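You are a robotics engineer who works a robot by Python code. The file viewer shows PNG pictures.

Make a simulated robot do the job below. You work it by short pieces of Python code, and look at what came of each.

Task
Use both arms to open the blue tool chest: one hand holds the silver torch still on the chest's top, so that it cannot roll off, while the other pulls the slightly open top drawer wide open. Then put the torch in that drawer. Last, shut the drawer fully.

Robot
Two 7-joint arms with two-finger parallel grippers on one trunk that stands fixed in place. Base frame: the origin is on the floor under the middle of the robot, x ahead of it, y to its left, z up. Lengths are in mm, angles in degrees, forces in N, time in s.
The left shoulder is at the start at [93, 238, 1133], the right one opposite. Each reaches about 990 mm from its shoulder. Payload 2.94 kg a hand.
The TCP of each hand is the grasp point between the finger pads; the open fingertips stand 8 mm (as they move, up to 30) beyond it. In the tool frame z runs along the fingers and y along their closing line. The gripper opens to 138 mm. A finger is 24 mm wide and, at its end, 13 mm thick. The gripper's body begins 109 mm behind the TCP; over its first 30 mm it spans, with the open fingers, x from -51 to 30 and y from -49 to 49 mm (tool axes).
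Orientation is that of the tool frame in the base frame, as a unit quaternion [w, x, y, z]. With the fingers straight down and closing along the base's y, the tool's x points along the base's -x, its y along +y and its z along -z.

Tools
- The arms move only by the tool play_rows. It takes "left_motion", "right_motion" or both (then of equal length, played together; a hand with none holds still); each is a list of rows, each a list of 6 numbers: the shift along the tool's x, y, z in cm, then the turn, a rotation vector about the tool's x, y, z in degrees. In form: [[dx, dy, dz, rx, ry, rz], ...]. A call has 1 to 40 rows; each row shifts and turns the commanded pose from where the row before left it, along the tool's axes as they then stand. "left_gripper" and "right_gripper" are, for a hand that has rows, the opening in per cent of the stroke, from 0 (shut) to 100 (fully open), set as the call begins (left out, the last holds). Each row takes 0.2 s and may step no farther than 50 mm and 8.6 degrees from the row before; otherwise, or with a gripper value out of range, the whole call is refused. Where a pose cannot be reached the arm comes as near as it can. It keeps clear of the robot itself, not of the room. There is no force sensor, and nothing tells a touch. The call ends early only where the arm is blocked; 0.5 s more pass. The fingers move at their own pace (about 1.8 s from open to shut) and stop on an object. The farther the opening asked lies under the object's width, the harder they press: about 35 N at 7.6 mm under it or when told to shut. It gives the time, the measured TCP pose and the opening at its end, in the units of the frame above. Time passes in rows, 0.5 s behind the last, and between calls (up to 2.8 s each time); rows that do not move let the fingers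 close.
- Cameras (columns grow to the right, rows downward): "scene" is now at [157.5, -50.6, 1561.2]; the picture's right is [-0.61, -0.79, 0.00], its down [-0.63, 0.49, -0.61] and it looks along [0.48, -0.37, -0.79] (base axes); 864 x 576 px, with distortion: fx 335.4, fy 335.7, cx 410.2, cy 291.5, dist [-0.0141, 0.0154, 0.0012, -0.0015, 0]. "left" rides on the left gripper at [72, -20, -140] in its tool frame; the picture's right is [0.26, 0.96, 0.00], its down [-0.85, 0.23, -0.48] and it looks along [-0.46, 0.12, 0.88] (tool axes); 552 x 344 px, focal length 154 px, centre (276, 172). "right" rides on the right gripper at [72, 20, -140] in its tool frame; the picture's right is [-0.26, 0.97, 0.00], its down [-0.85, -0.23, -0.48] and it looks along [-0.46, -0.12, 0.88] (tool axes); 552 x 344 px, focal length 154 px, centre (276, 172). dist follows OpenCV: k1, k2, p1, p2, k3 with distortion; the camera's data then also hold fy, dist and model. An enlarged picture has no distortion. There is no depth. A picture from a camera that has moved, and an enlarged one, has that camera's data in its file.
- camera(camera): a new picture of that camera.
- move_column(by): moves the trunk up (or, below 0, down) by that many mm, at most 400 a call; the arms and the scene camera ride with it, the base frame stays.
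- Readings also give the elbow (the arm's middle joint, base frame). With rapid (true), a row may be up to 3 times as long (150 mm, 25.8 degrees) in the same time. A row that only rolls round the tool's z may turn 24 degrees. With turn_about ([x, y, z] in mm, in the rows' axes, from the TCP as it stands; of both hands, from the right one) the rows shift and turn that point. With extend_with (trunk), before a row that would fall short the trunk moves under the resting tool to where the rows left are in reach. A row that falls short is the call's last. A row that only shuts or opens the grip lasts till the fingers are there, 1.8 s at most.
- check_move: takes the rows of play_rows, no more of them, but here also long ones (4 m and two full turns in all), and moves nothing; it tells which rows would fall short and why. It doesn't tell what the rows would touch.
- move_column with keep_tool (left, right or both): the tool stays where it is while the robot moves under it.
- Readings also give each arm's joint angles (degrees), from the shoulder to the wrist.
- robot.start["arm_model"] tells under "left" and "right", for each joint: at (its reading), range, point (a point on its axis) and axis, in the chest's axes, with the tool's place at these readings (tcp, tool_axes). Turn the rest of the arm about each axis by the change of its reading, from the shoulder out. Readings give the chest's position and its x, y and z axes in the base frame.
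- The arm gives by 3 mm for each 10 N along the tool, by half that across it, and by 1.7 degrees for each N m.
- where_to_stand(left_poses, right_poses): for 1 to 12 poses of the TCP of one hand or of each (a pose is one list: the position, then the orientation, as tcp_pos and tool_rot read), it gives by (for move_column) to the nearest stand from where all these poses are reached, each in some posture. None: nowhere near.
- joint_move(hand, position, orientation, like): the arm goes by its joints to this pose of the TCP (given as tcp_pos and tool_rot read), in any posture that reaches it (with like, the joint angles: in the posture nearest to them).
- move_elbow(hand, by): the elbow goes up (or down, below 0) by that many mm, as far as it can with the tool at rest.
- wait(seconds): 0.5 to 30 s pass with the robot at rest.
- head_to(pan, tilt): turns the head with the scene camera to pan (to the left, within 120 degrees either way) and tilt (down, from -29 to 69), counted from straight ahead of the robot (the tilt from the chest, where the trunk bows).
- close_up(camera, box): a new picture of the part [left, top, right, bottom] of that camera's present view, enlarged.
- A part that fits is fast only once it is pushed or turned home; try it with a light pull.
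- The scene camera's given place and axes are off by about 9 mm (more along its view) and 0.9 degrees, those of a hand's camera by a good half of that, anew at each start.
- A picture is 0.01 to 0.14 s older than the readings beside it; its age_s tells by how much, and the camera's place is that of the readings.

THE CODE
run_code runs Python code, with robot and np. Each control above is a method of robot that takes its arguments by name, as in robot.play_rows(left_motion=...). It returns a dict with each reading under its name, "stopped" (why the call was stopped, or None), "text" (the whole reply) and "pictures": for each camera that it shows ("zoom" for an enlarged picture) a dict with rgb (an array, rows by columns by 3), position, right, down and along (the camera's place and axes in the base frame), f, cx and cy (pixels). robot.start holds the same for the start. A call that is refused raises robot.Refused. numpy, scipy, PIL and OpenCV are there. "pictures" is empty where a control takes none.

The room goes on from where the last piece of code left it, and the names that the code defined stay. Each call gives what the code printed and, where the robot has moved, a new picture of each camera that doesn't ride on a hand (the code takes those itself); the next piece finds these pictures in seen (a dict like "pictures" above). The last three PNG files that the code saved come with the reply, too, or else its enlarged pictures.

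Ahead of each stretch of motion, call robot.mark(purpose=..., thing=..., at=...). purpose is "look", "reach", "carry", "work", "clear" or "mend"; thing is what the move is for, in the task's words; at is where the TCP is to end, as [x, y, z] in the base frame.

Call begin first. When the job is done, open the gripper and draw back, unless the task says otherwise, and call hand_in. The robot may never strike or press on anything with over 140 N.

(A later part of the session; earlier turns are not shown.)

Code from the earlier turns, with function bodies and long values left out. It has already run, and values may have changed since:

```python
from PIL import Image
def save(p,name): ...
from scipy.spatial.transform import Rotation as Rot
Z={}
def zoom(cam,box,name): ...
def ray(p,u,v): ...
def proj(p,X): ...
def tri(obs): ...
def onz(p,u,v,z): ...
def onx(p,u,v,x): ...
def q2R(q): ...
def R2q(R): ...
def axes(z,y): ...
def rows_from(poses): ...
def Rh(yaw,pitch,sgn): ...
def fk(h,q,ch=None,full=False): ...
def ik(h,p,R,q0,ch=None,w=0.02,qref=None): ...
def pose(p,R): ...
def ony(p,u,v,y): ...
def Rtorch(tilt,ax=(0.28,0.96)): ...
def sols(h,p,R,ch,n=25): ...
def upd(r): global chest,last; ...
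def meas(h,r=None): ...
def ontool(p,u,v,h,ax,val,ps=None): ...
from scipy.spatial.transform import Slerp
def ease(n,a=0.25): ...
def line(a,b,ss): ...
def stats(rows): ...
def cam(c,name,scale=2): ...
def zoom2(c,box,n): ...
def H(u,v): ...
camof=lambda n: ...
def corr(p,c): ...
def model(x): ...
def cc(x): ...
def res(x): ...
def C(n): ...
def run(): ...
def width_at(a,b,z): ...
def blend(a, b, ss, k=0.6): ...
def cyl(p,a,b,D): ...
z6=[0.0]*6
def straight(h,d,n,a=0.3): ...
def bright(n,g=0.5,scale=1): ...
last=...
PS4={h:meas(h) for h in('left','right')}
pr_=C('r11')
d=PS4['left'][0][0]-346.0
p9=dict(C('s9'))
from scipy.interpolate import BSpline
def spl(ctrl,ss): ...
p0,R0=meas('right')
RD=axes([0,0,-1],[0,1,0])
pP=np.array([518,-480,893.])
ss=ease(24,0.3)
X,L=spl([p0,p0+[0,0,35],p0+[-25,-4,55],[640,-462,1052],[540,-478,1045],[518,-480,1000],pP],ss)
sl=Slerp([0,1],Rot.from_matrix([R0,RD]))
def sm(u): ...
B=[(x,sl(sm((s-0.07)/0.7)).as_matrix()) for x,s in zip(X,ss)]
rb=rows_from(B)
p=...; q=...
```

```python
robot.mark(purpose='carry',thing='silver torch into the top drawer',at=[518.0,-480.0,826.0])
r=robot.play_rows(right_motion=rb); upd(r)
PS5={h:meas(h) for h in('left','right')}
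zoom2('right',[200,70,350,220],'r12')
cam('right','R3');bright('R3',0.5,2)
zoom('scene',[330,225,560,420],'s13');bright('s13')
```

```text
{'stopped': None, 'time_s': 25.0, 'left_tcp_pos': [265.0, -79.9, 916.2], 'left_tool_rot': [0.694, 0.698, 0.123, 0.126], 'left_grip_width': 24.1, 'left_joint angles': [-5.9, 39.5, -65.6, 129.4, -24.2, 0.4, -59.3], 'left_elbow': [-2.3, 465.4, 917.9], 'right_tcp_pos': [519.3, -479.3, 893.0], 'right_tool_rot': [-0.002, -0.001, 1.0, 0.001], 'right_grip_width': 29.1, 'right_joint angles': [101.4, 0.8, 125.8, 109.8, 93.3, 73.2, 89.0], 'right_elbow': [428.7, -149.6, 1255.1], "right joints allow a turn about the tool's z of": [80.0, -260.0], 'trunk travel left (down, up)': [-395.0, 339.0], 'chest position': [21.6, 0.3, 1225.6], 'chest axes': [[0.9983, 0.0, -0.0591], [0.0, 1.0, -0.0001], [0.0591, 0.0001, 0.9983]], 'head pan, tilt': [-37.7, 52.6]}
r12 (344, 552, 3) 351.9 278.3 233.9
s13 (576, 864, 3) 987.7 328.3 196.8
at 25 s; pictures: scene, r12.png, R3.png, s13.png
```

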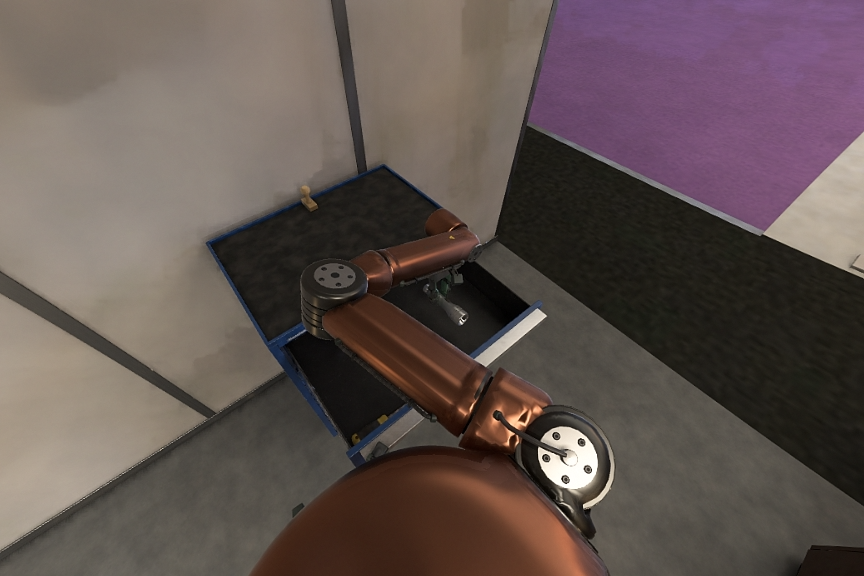

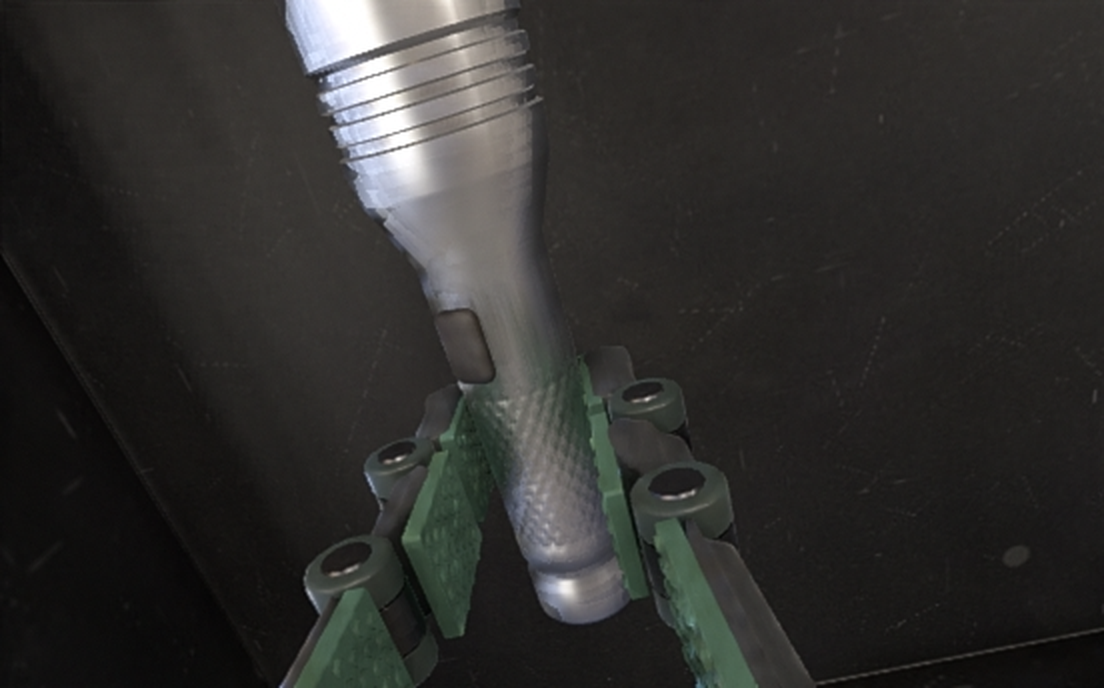

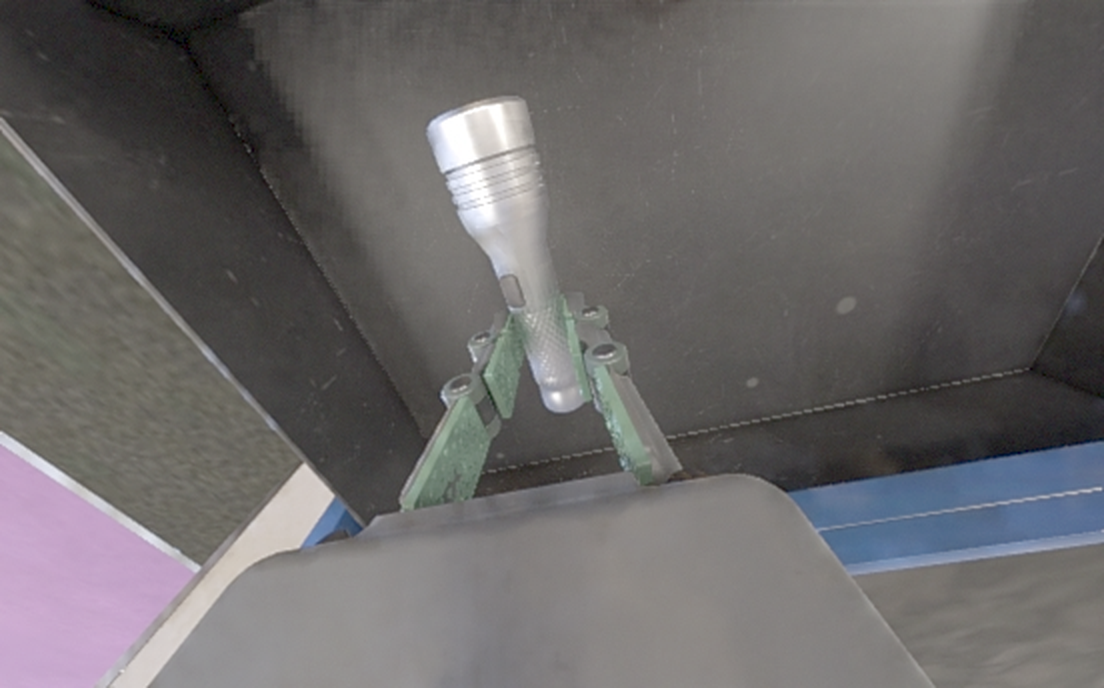

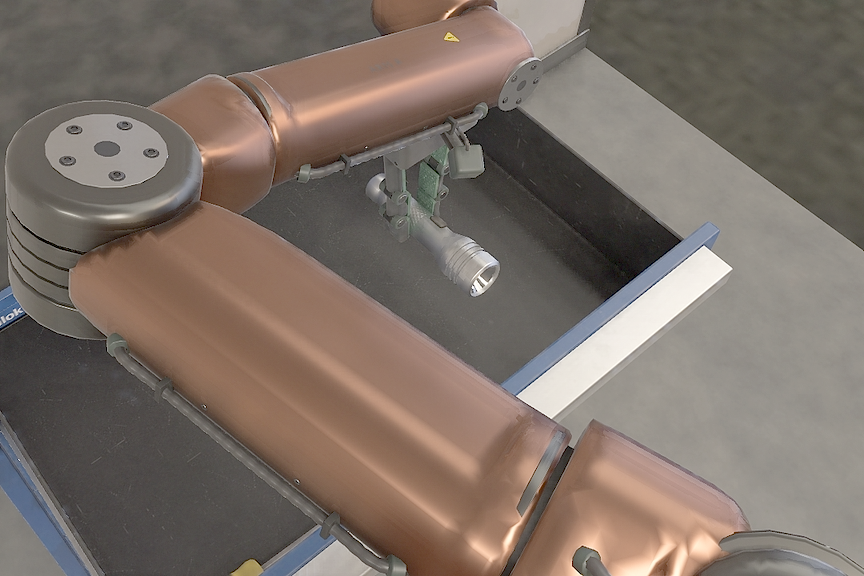

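```python
print('big dot',tri([(C('R3'),*H(846,305)),(C('s11'),425,127)]))
print('dot3',tri([(C('R3'),*H(500,456)),(C('s12'),219,168)]))
for z in (785,790,795):
    print(z,'right edge hand',onz(C('R3'),*H(240,135),z),onz(C('R3'),*H(385,367),z),'scene',onz(C('s12'),404,240,z),'left edge',onz(C('R3'),*H(1098,245),z),onz(C('r11'),*H(860,600),z),'BL',onz(C('R3'),*H(1031,369),z),'FR',onz(C('R3'),*H(184,40),z))
```

```text
big dot (array([ 603.7, -232.9,  791.4]), [1.6, 1.6])
dot3 (array([ 702.4, -584.3,  789.2]), [0.2, 0.2])
785 right edge hand [ 364.7 -657.1  785. ] [ 561.2 -655.3  785. ] scene [ 545.4 -655.1  785. ] left edge [601.7 -40.2 785. ] [550.6 -42.2 785. ] BL [725.2 -37.7 785. ] FR [ 314.8 -655.6  785. ]
790 right edge hand [ 366.3 -653.2  790. ] [ 558.9 -651.4  790. ] scene [ 542.9 -651.7  790. ] left edge [598.7 -48.3 790. ] [552.5 -48.4 790. ] BL [719.7 -45.8 790. ] FR [ 317.4 -651.6  790. ]
795 right edge hand [ 367.9 -649.2  795. ] [ 556.7 -647.5  795. ] scene [ 540.4 -648.4  795. ] left edge [595.6 -56.4 795. ] [554.4 -54.7 795. ] BL [714.2 -54.  795. ] FR [ 319.9 -647.7  795. ]
at 25 s; pictures: none, as the robot has not moved
```

```python
p0,R0=meas('right')
ss=ease(8,0.45)
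rb=rows_from([(p0+np.array([0,0,826.3-p0[2]])*s,R0) for s in ss]);print(stats(rb))
r=robot.play_rows(right_motion=rb); upd(r)
zoom2('right',[200,70,350,220],'r13');bright('r13',0.6,2)
zoom('scene',[390,260,500,350],'s14');bright('s14')
```

```text
(8, np.float64(1.39), np.float64(0.0))
{'stopped': None, 'time_s': 26.8, 'left_tcp_pos': [264.9, -79.9, 916.2], 'left_tool_rot': [0.694, 0.698, 0.123, 0.126], 'left_grip_width': 24.1, 'left_joint angles': [-5.8, 39.5, -65.7, 129.5, -24.2, 0.2, -59.3], 'left_elbow': [-2.0, 463.1, 918.5], 'right_tcp_pos': [519.3, -478.2, 831.6], 'right_tool_rot': [-0.002, -0.001, 1.0, 0.0], 'right_grip_width': 29.1, 'right_joint angles': [93.8, -1.1, 126.7, 106.4, 100.7, 72.1, 89.5], 'right_elbow': [426.2, -151.2, 1198.9], "right joints allow a turn about the tool's z of": [80.0, -270.0], 'trunk travel left (down, up)': [-395.0, 339.0], 'chest position': [22.3, 0.4, 1224.6], 'chest axes': [[0.9983, 0.0, -0.0591], [0.0, 1.0, -0.0006], [0.0591, 0.0006, 0.9983]], 'head pan, tilt': [-37.7, 52.6]}
r13 (344, 552, 3) 351.9 278.3 233.9
s14 (576, 864, 3) 2143.5 208.6 201.8
at 27 s; pictures: scene, r13.png, s14.png
```

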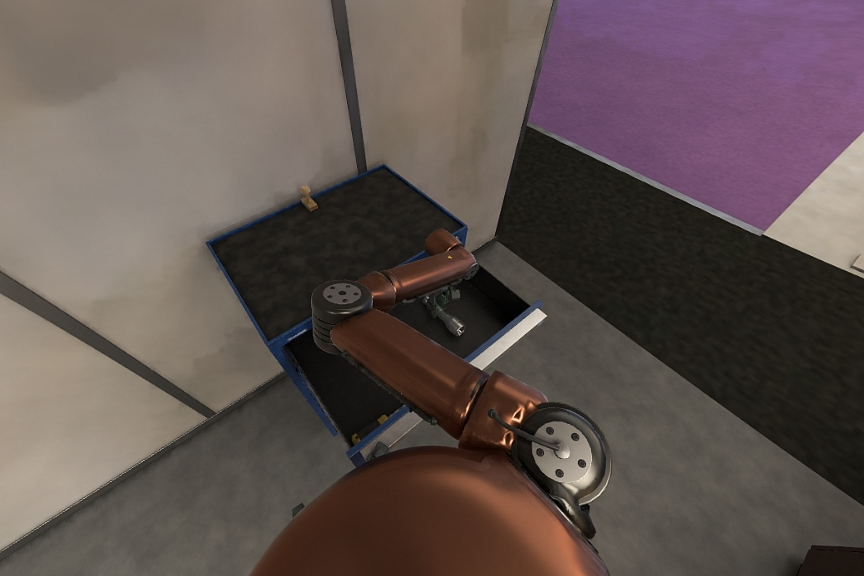

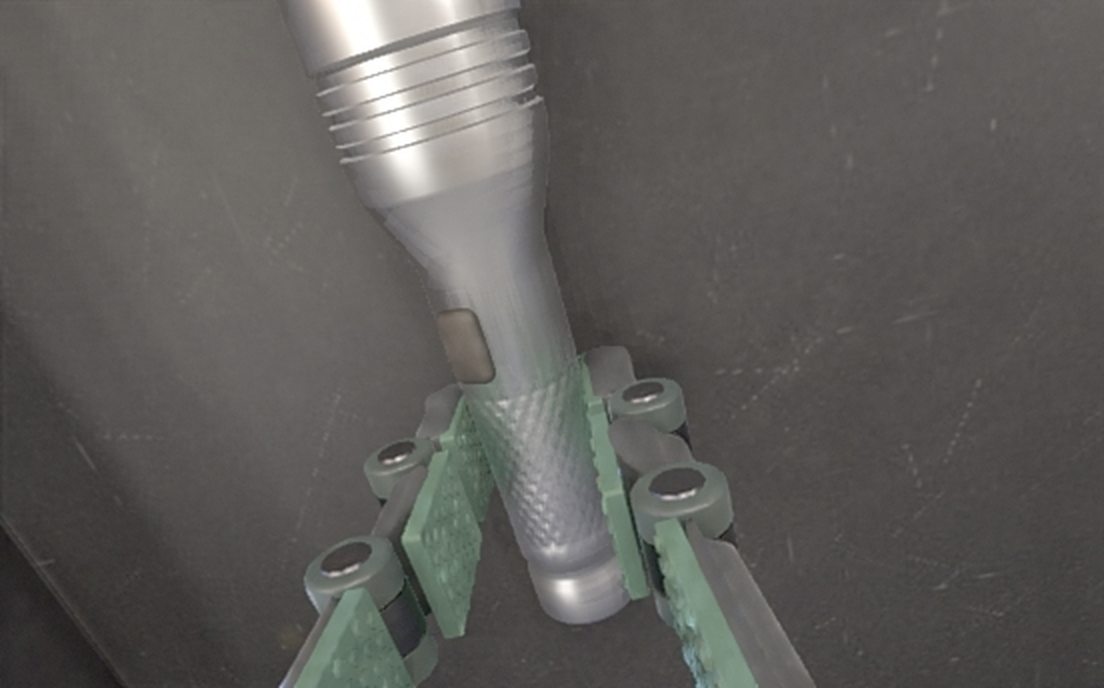

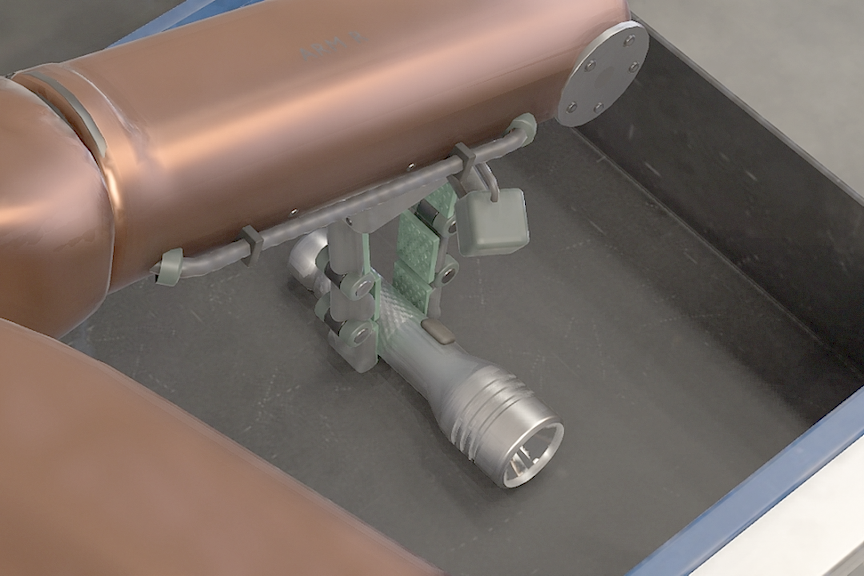

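```python
for a,b in (((882,118),(993,125)),((878,332),(980,378)),((385,331),(338,397)),((179,370),(78,443)),((835,90),(930,88))):
    print(tri([(C('r12'),*H(*a)),(C('r13'),*H(*b))]))
p=C('r13');pp,R=meas('right')
print('tail axis',cyl(p,(530,572),(627,556),30),'head axis',cyl(p,(307,78),(521,12),43))
print('head face centre',tri([(C('s14'),534,455),(cam('right','R4') and C('R4'),*H(474,112))]))
r=robot.camera(camera='right');print(r.get('right_tcp_pos'),r['text'])
```

```text
(array([ 479.7, -355. ,  786.5]), [0.0, 0.0])
(array([ 551.9, -355.4,  781. ]), [3.2, 3.2])
(array([ 505.8, -536.6,  786.1]), [0.1, 0.1])
(array([ 500.3, -618.8,  785.4]), [0.1, 0.1])
(array([ 468.2, -367.8,  782.5]), [0.0, 0.0])
tail axis [ 571.1 -480.9  800.2] head axis [ 431.5 -479.9  817.1]
head face centre (array([ 414.6, -479.4,  820.6]), [0.6, 0.6])
None taken
at 27 s; pictures: R4.png
```

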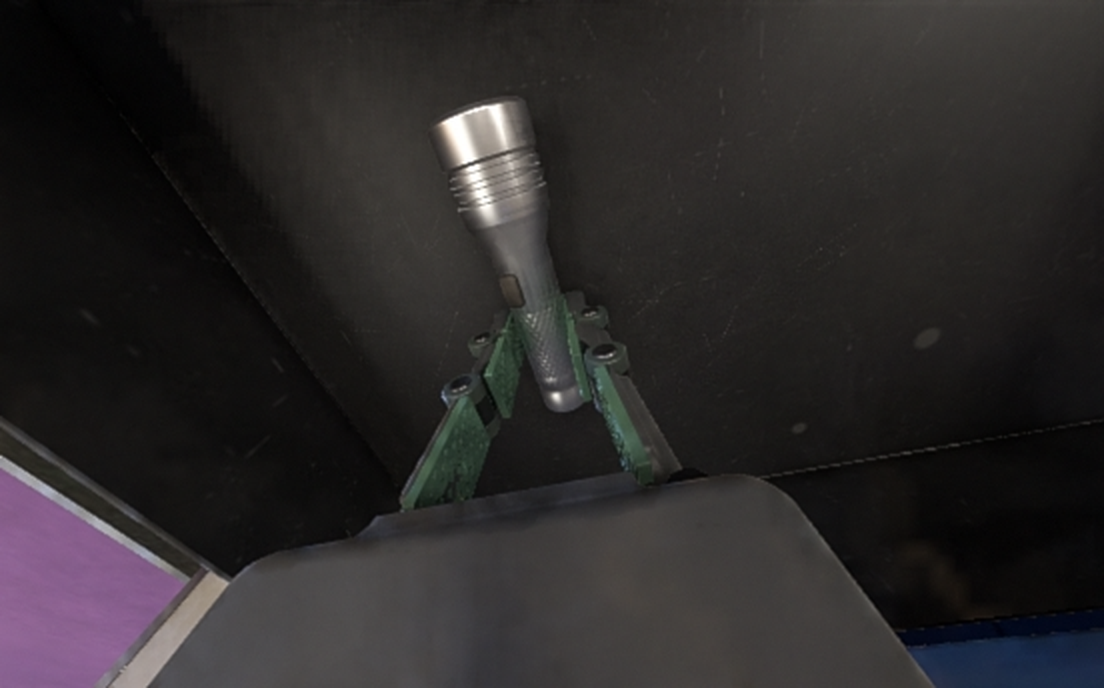

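```python
print('dots',tri([(C('R3'),*H(846,305)),(C('R4'),*H(927,338)),(C('s11'),425,127)]),tri([(C('R3'),*H(752,383)),(C('R4'),*H(798,428))]))
for z in (786,790,794):
    print(z,'right edge',onz(C('R4'),*H(160,165),z),onz(C('R4'),*H(340,400),z),onz(C('R3'),*H(385,367),z),'back edge',onz(C('R4'),*H(900,455),z),onz(C('R3'),*H(850,404),z))
a=np.concatenate([Z[n]['rgb'][240:330,235:345] for n in('r9','r12','r13')],1)
b=np.concatenate([Z[n]['rgb'][0:90,170:280] for n in('r9','r12','r13')],1)
im=(255*(np.concatenate([a,b],0)/255.)**0.6).astype(np.uint8)
Image.fromarray(im).resize((1320,720),Image.LANCZOS).save('cmp.png')
zoom('scene',[430,305,480,345],'s15');bright('s15')
```

```text
dots (array([ 603.3, -232.7,  790.5]), [0.8, 1.7, 2.4]) (array([ 674.8, -302.9,  782.5]), [0.3, 0.3])
786 right edge [ 386.2 -656.9  786. ] [ 550.6 -653.5  786. ] [ 560.7 -654.6  786. ] back edge [ 725.7 -216.4  786. ] [ 726.2 -204.   786. ]
790 right edge [ 387.5 -652.7  790. ] [ 548.4 -649.4  790. ] [ 558.9 -651.4  790. ] back edge [ 719.8 -221.4  790. ] [ 721.8 -208.   790. ]
794 right edge [ 388.7 -648.4  794. ] [ 546.2 -645.2  794. ] [ 557.1 -648.3  794. ] back edge [ 713.9 -226.5  794. ] [ 717.4 -211.9  794. ]
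s15 (576, 864, 3) 4827.4 -214.3 -194.5
at 27 s; pictures: cmp.png, s15.png
```

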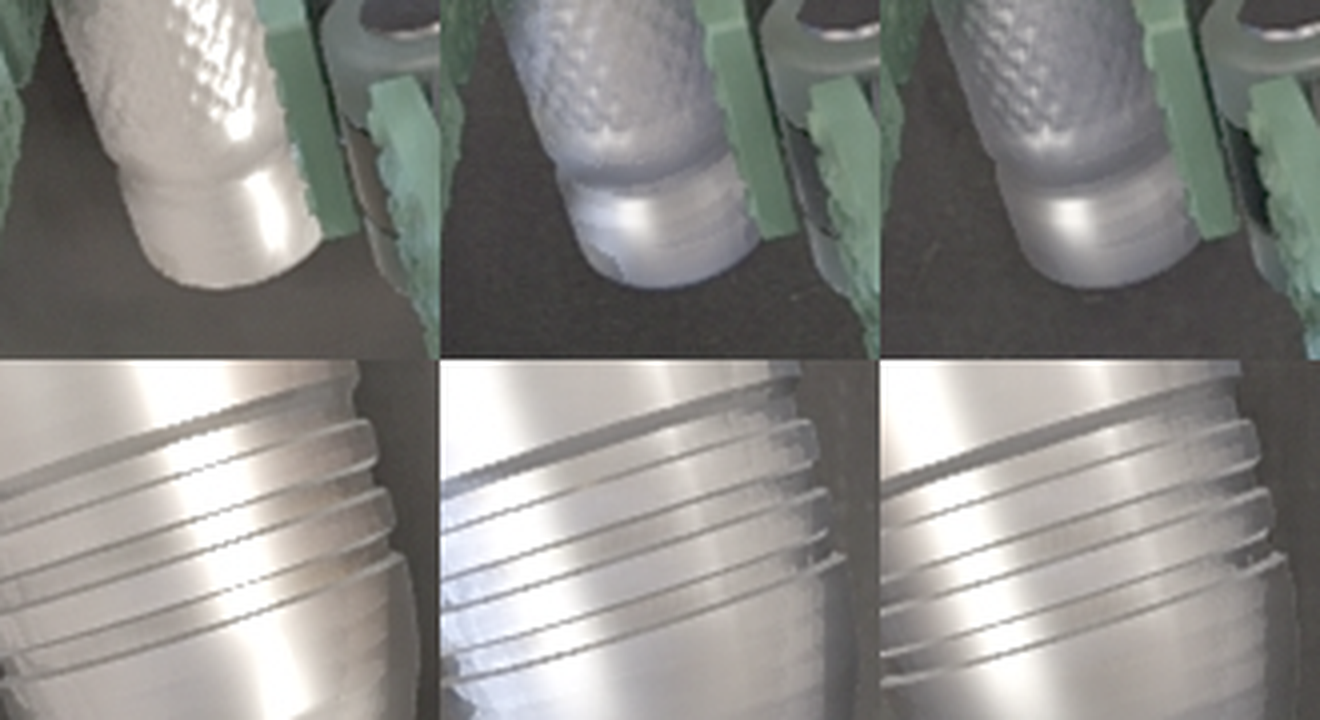

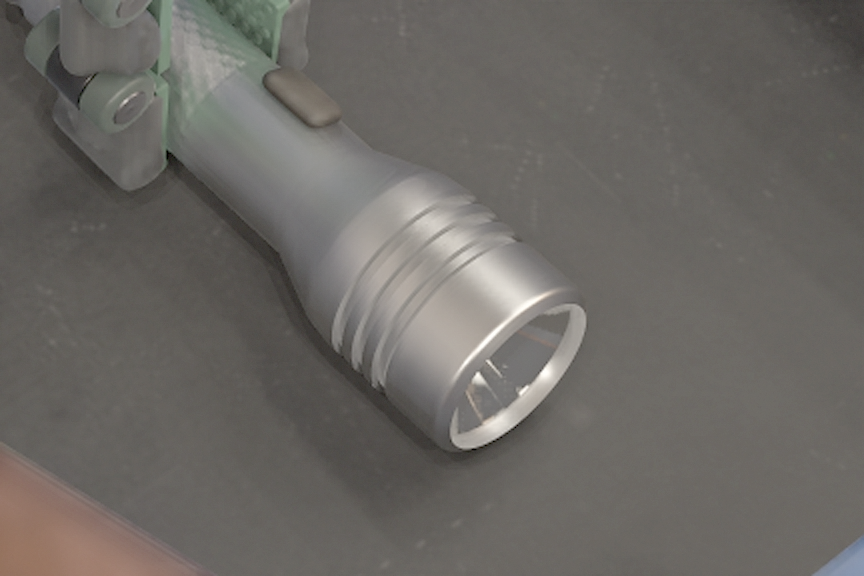

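```python
robot.mark(purpose='clear',thing='silver torch, laid in the top drawer',at=[480.0,-490.0,1060.0])
r=robot.play_rows(right_motion=[[0,0,-0.15,0,0,0],[0,0,-0.15,0,0,0],z6],right_gripper=48); upd(r)
if r['right_grip_width']>50:
    p0,R0=meas('right')
    X,L=spl([p0,p0+[0,0,70],p0+[0,0,150],[480,-490,1060]],ease(12,0.35))
    rb=rows_from([(x,R0) for x in X]);print(stats(rb))
    r=robot.play_rows(right_motion=rb); upd(r)
cam('right','R5');bright('R5',0.55,2)
zoom('scene',[330,225,560,420],'s16');bright('s16')
```

```text
{'stopped': None, 'time_s': 27.5, 'left_tcp_pos': [264.9, -79.9, 916.2], 'left_tool_rot': [0.694, 0.698, 0.123, 0.126], 'left_grip_width': 24.1, 'left_joint angles': [-5.8, 39.5, -65.7, 129.6, -24.2, 0.2, -59.3], 'left_elbow': [-2.3, 465.6, 921.3], 'right_tcp_pos': [519.4, -479.1, 829.2], 'right_tool_rot': [0.0, -0.001, 1.0, 0.002], 'right_grip_width': 66.0, 'right_joint angles': [93.8, -0.9, 126.9, 106.6, 101.1, 72.3, 89.1], 'right_elbow': [426.2, -151.2, 1198.9], "right joints allow a turn about the tool's z of": [80.0, -270.0], 'trunk travel left (down, up)': [-395.0, 339.0], 'chest position': [22.7, 0.0, 1224.4], 'chest axes': [[0.9982, 0.0, -0.0595], [0.0, 1.0, -0.0002], [0.0595, 0.0002, 0.9982]], 'head pan, tilt': [-37.7, 52.6]}
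(12, np.float64(2.87), np.float64(0.0))
{'stopped': None, 'time_s': 31.2, 'left_tcp_pos': [264.8, -79.9, 916.2], 'left_tool_rot': [0.694, 0.698, 0.123, 0.126], 'left_grip_width': 24.1, 'left_joint angles': [-5.6, 39.7, -65.8, 130.1, -24.3, -0.2, -59.1], 'left_elbow': [-1.2, 464.8, 918.2], 'right_tcp_pos': [478.9, -488.8, 1060.2], 'right_tool_rot': [-0.001, -0.001, 1.0, 0.002], 'right_grip_width': 66.0, 'right_joint angles': [113.2, 2.9, 110.3, 116.5, 76.8, 85.8, 84.7], 'right_elbow': [415.6, -140.0, 1336.4], "right joints allow a turn about the tool's z of": [90.0, -290.0], 'trunk travel left (down, up)': [-395.0, 339.0], 'chest position': [22.2, -0.0, 1220.7], 'chest axes': [[0.9981, 0.0, -0.061], [0.0, 1.0, -0.0002], [0.061, 0.0002, 0.9981]], 'head pan, tilt': [-37.7, 52.6]}
s16 (576, 864, 3) 987.7 328.3 196.8
at 31 s; pictures: scene, R5.png, s16.png
```

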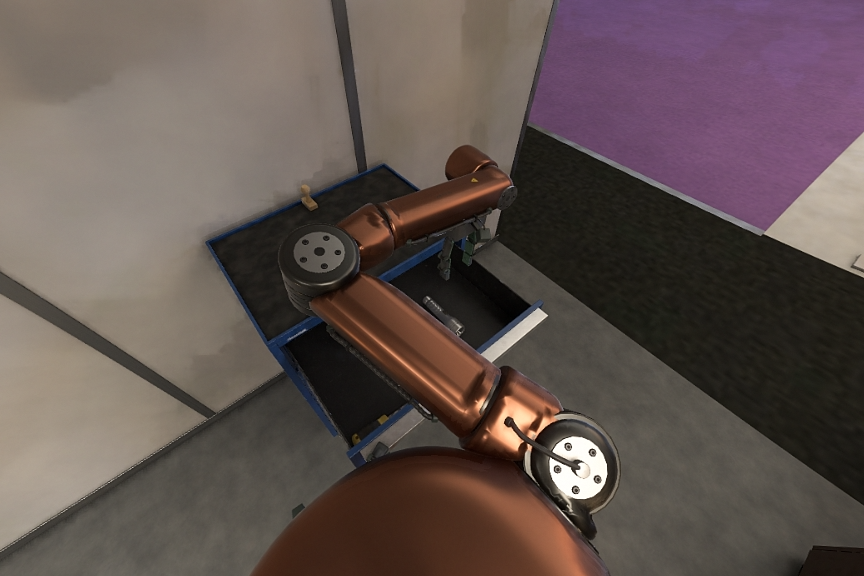

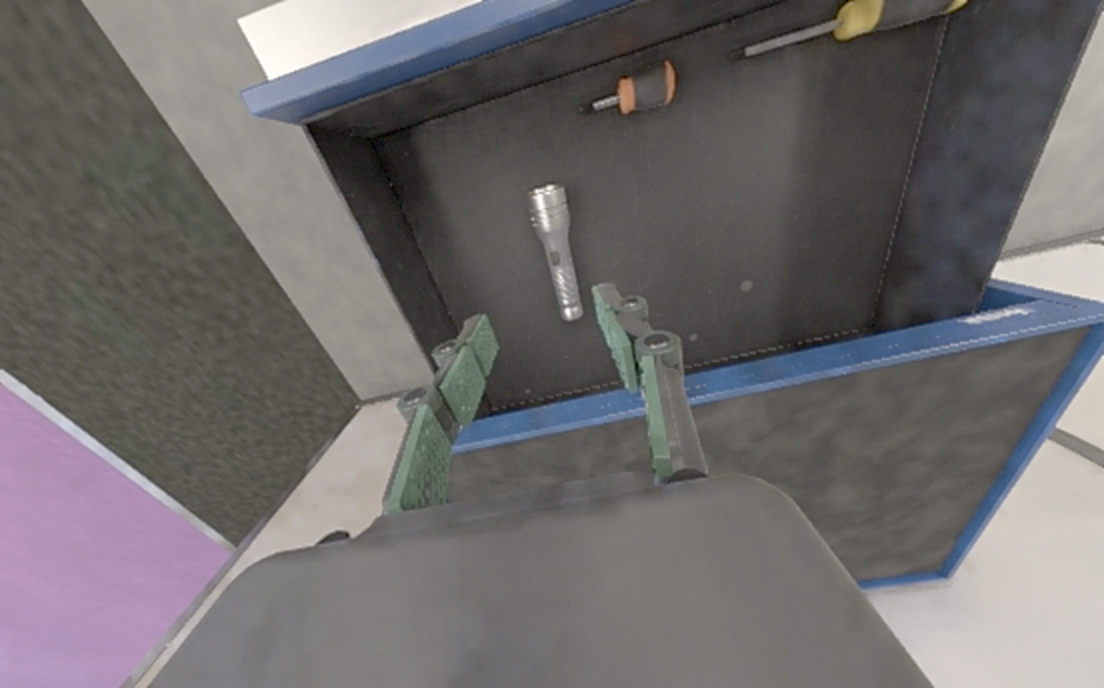

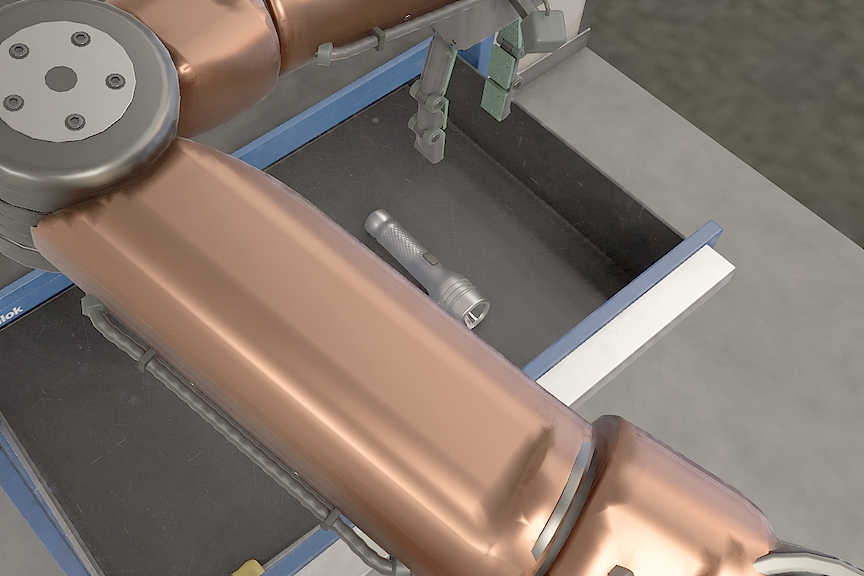

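```python
p=C('l6')
print('2nd handle back',ony(p,*H(221,106),-59.3),'front bottom',ony(p,*H(111,210),-59.3))
print('top handle back',ony(p,*H(716,449),-59.3),'front bottom',ony(p,*H(611,539),-59.3))
p=C('L1')
print('3rd handle back',ony(p,*H(188,58),-59.3),'front top',ony(p,*H(182,109),-59.3),'front bottom',ony(p,*H(141,98),-59.3))
p=C('s6');print('scene 2nd handle back',ony(p,546,559,-59.3))
print('frame front edge',ony(C('l6'),*H(685,160),-13.5),ony(C('l6'),*H(931,226),-13.5))
pL,RLn=meas('left')
d=np.array([1,0.002,0])
ra=rows_from([(pL+d*322*s,RLn) for s in ease(24,0.3)]);print(stats(ra),pL+d*322)
print(robot.check_move(left_motion=ra+[[float(v) for v in RLn.T@d*1.5]+[0,0,0]])['text'])
```

```text
2nd handle back [623.2 -59.3 776.9] front bottom [590.5 -59.3 754.8]
top handle back [574.  -59.3 927.1] front bottom [541.5 -59.3 903.9]
3rd handle back [622.  -59.3 628.1] front top [590.2 -59.3 627.2] front bottom [589.5 -59.3 603.1]
scene 2nd handle back [499.2 -59.3 878.3]
frame front edge [623.8 -13.5 893.9] [626.8 -13.5 953.4]
(24, np.float64(1.83), np.float64(0.0)) [586.8 -79.3 916.2]
every row is in reach
at 31 s; pictures: scene
```

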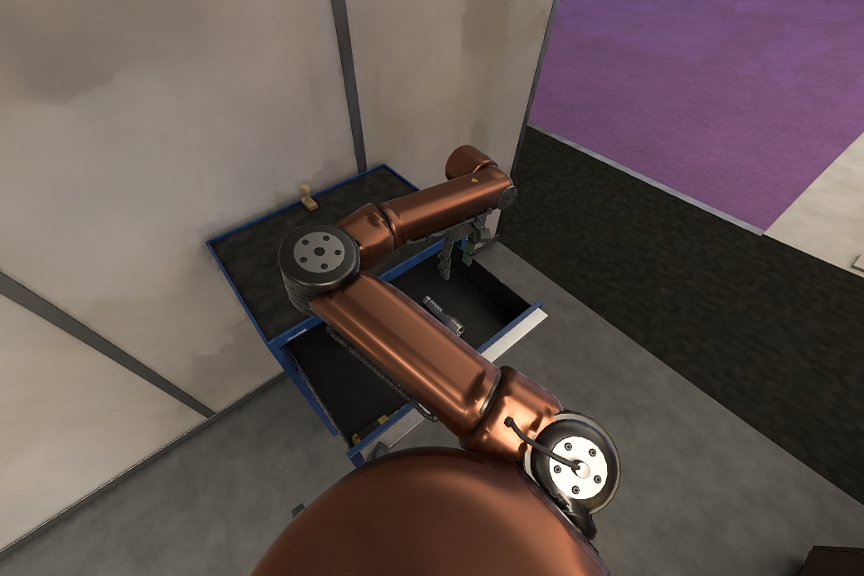

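```python
sd_=np.r_[ease(22,0.3)*326,330,333,336]
ra=rows_from([(pL+d*s,RLn) for s in sd_]);print(stats(ra),np.diff(sd_))
robot.mark(purpose='work',thing='shut the top drawer fully',at=[591.0,-79.3,916.0])
r=robot.play_rows(left_motion=ra); upd(r)
zoom2('left',[200,110,360,220],'l12');cam('left','L4')
zoom('scene',[240,300,360,390],'s17')
```

```text
(25, np.float64(2.02), np.float64(0.0)) [ 2.4  4.4  7.8 12.1 16.1 19.  20.2 20.2 20.2 20.2 20.2 20.2 20.2 20.2 20.2 20.2 19.  16.1 12.1  7.8  4.4  2.4  4.   3.   3. ]
{'stopped': None, 'time_s': 36.4, 'left_tcp_pos': [593.8, -80.1, 915.5], 'left_tool_rot': [0.697, 0.696, 0.119, 0.123], 'left_grip_width': 24.1, 'left_joint angles': [36.1, 35.0, -61.9, 90.7, -0.1, 17.5, -45.7], 'left_elbow': [266.9, 417.3, 965.6], 'right_tcp_pos': [478.2, -489.1, 1059.5], 'right_tool_rot': [0.0, -0.001, 1.0, 0.001], 'right_grip_width': 66.0, 'right_joint angles': [112.9, 2.8, 110.5, 116.6, 77.2, 85.6, 84.7], 'right_elbow': [414.2, -138.2, 1338.1], "left joints allow a turn about the tool's z of": [170.0, -280.0], 'trunk travel left (down, up)': [-395.0, 339.0], 'chest position': [20.8, 1.0, 1224.2], 'chest axes': [[0.9983, 0.0002, -0.0582], [-0.0002, 1.0, -0.0009], [0.0582, 0.0009, 0.9983]], 'head pan, tilt': [-37.7, 52.6]}
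l12 (344, 552, 3) 479.9 263.5 193.9
s17 (576, 864, 3) 2147.5 1137.7 -54.0
at 36 s; pictures: scene, l12.png, L4.png, s17.png
```

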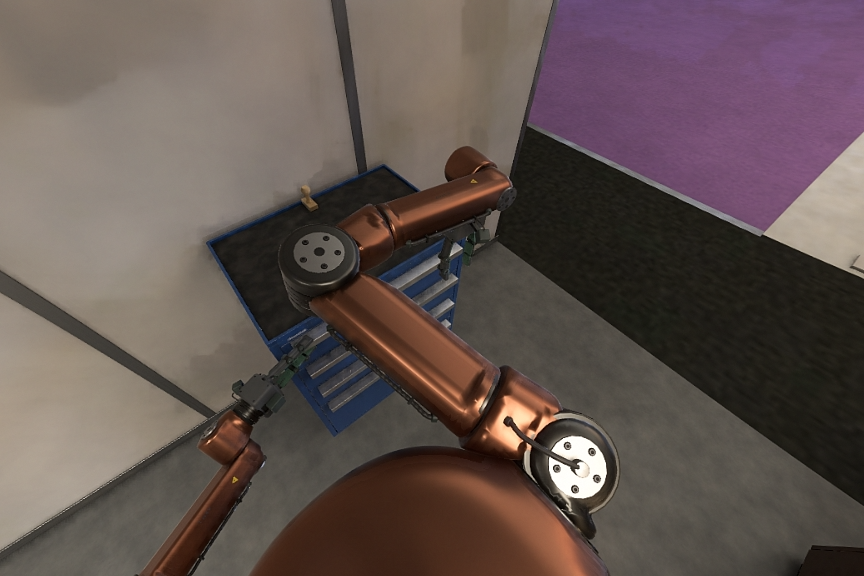

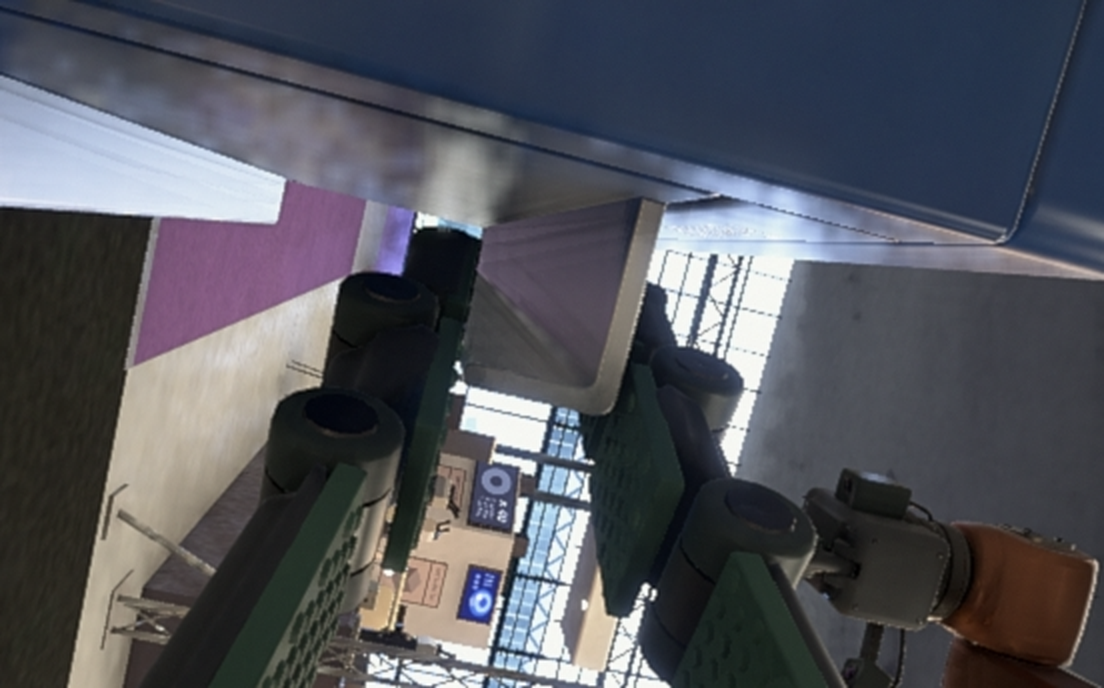

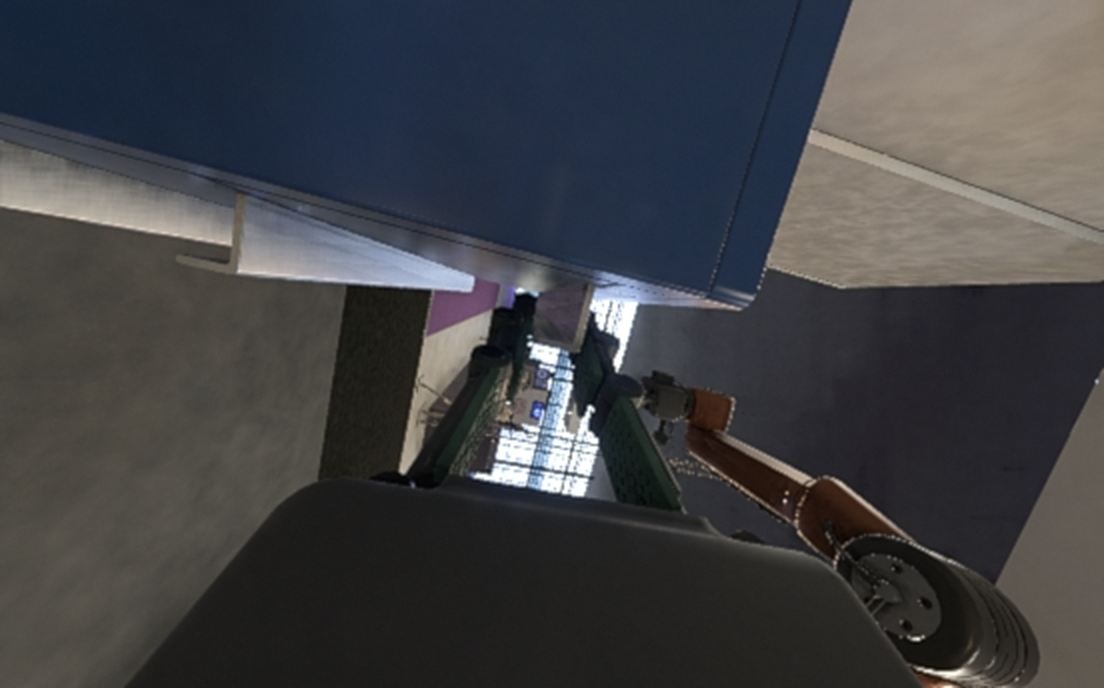

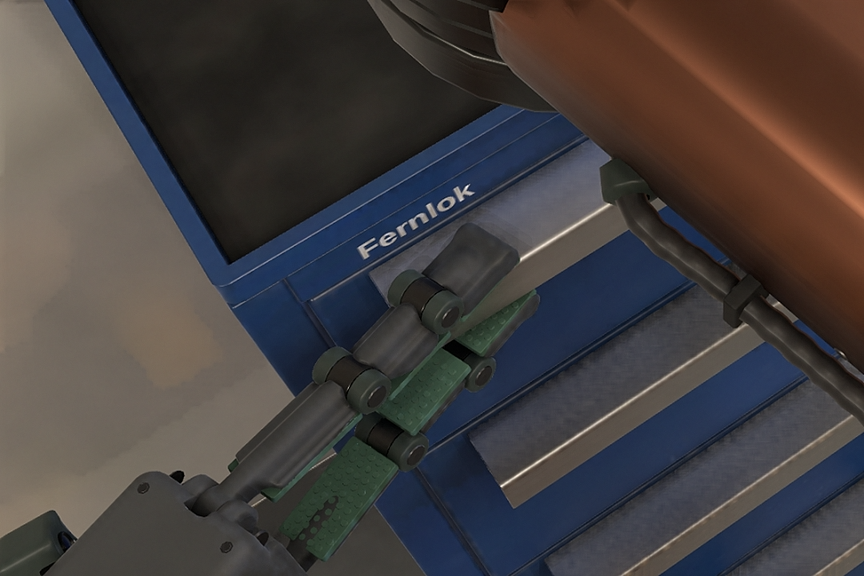

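```python
p=C('l12');print('top handle front',ony(p,*H(611,418),-59.3),ony(p,*H(462,383),-59.3),'back',ony(p,*H(666,204),-59.3))
zoom2('left',[70,75,150,150],'l13');zoom2('left',[100,80,400,180],'l14')
p=C('L4');print('2nd handle front',ony(p,*H(235,277),-59.3),ony(p,*H(176,263),-59.3),'back',ony(p,*H(246,195),-59.3))
zoom('right',[100,60,552,300],'r15');bright('r15',0.7,2)
```

```text
top handle front [591.9 -59.3 928.1] [592.  -59.3 904.6] back [625.2 -59.3 927.9]
l13 (344, 552, 3) 703.9 1037.4 444.9
l14 (344, 552, 3) 282.4 323.8 249.3
2nd handle front [591.  -59.3 776.9] [591.2 -59.3 754.7] back [624.8 -59.3 777.9]
r15 (344, 552, 3) 187.4 214.9 162.2
at 36 s; pictures: l13.png, l14.png, r15.png
```

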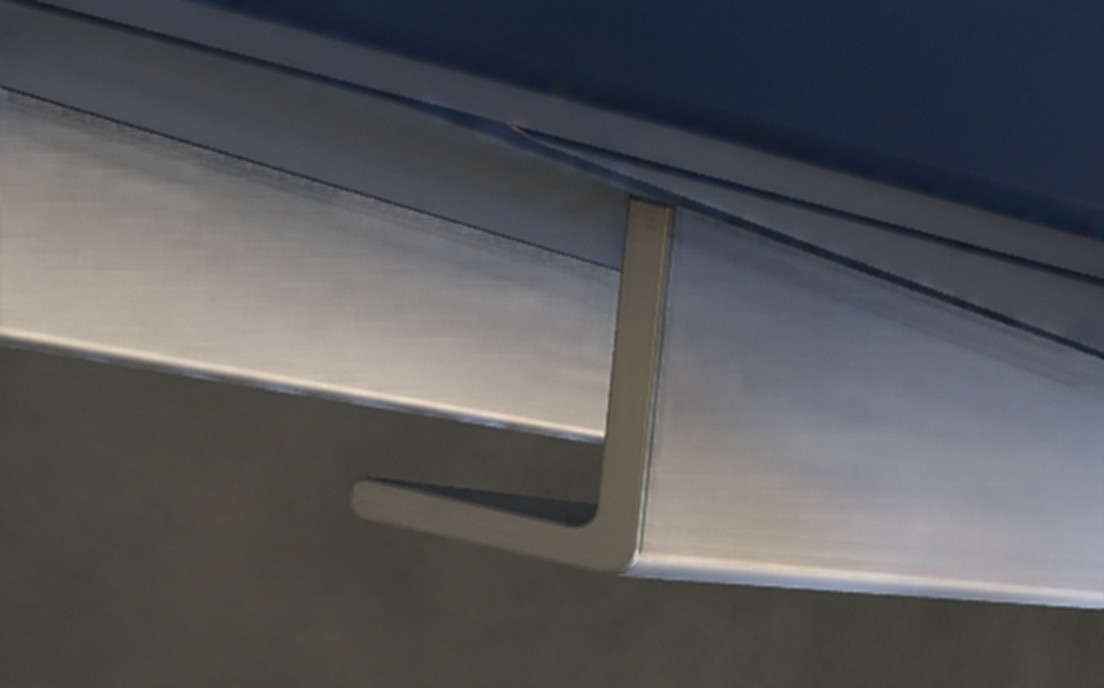

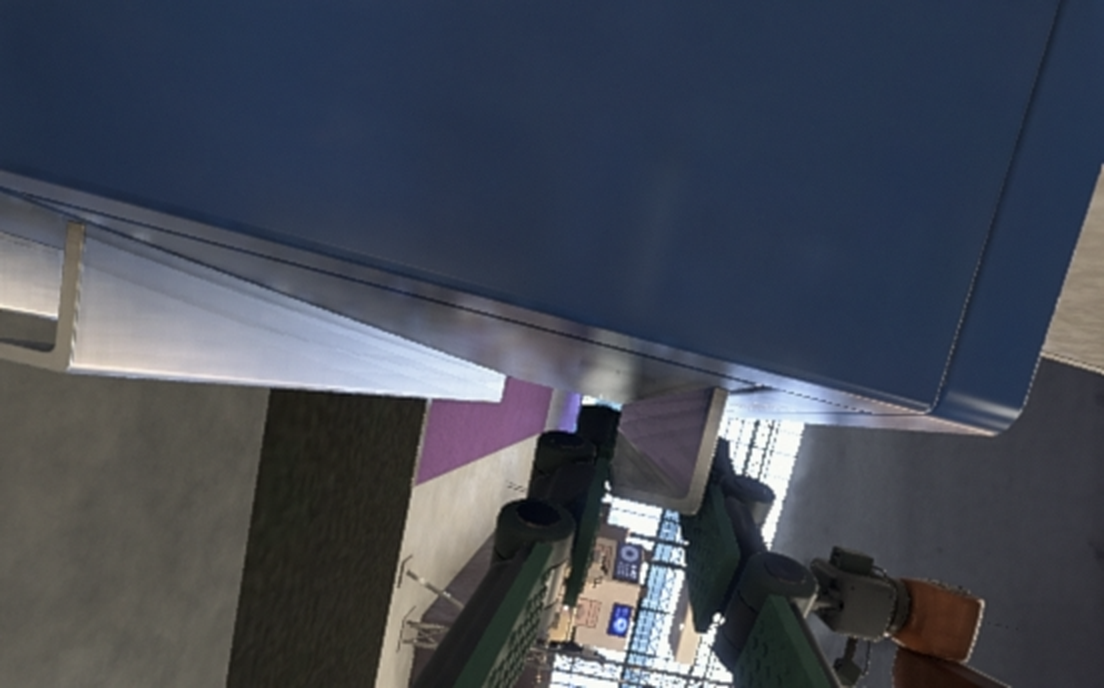

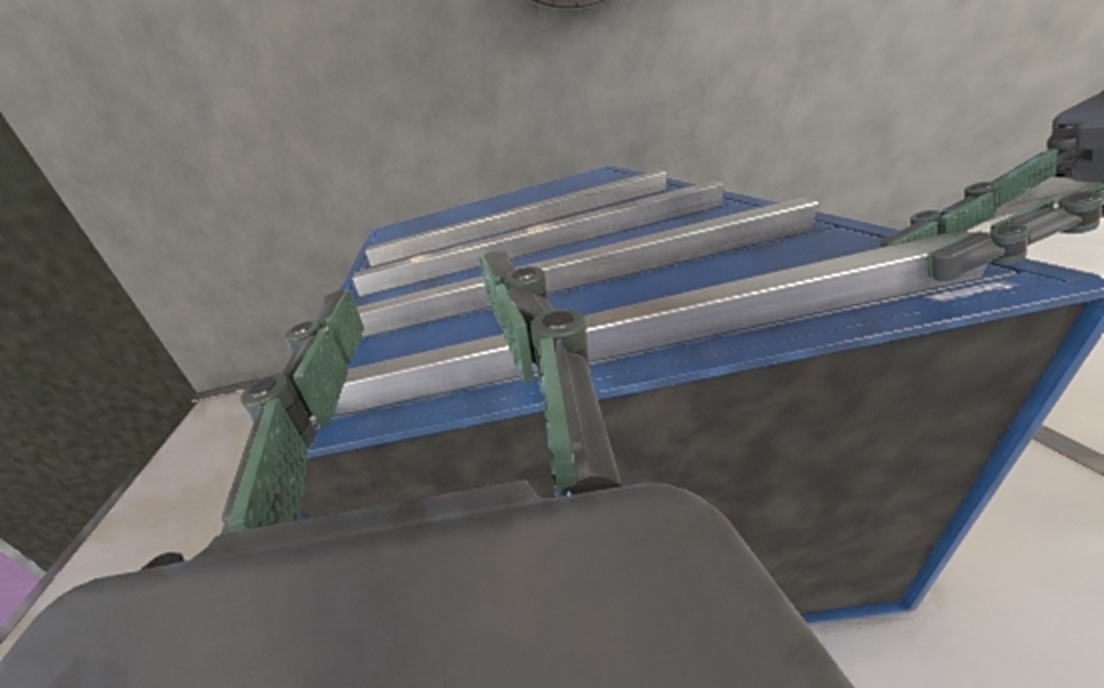

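```python
p0,R0=meas('left')
tgt=p0-R0[:,2]*120+np.array([-45,0,0])
robot.mark(purpose='clear',thing='top drawer handle',at=[float(v) for v in tgt])
r=robot.play_rows(left_motion=[z6],left_gripper=58); print(r['left_grip_width'],r['left_tcp_pos'])
if r['left_grip_width']>60:
    ra=rows_from([(p0+(tgt-p0)*s,R0) for s in ease(9,0.4)]);print(stats(ra))
    r=robot.play_rows(left_motion=ra)
upd(r)
zoom2('left',[120,30,400,200],'l15')
zoom('scene',[240,300,360,390],'s18')
zoom('scene',[190,150,420,300],'s19')
```

```text
80.3 [598.3, -81.6, 916.1]
(9, np.float64(2.45), np.float64(0.0))
{'stopped': None, 'time_s': 40.2, 'left_tcp_pos': [512.3, 30.4, 914.8], 'left_tool_rot': [0.696, 0.697, 0.122, 0.122], 'left_grip_width': 80.3, 'left_joint angles': [22.1, 50.5, -56.8, 106.3, -1.0, 21.5, -47.6], 'left_elbow': [172.3, 514.6, 987.7], 'right_tcp_pos': [479.3, -489.4, 1060.8], 'right_tool_rot': [0.0, -0.001, 1.0, 0.002], 'right_grip_width': 66.0, 'right_joint angles': [112.9, 2.8, 110.5, 116.6, 77.2, 85.6, 84.7], 'right_elbow': [414.2, -138.2, 1338.1], "left joints allow a turn about the tool's z of": [170.0, -280.0], 'trunk travel left (down, up)': [-395.0, 339.0], 'chest position': [21.9, 0.2, 1223.7], 'chest axes': [[0.9983, 0.0, -0.0591], [0.0, 1.0, -0.0001], [0.0591, 0.0001, 0.9983]], 'head pan, tilt': [-37.7, 52.6]}
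l15 (344, 552, 3) 302.5 307.5 284.4
s18 (576, 864, 3) 2147.5 1137.7 -54.0
s19 (576, 864, 3) 1258.4 826.7 538.1
at 40 s; pictures: scene, l15.png, s18.png, s19.png
```

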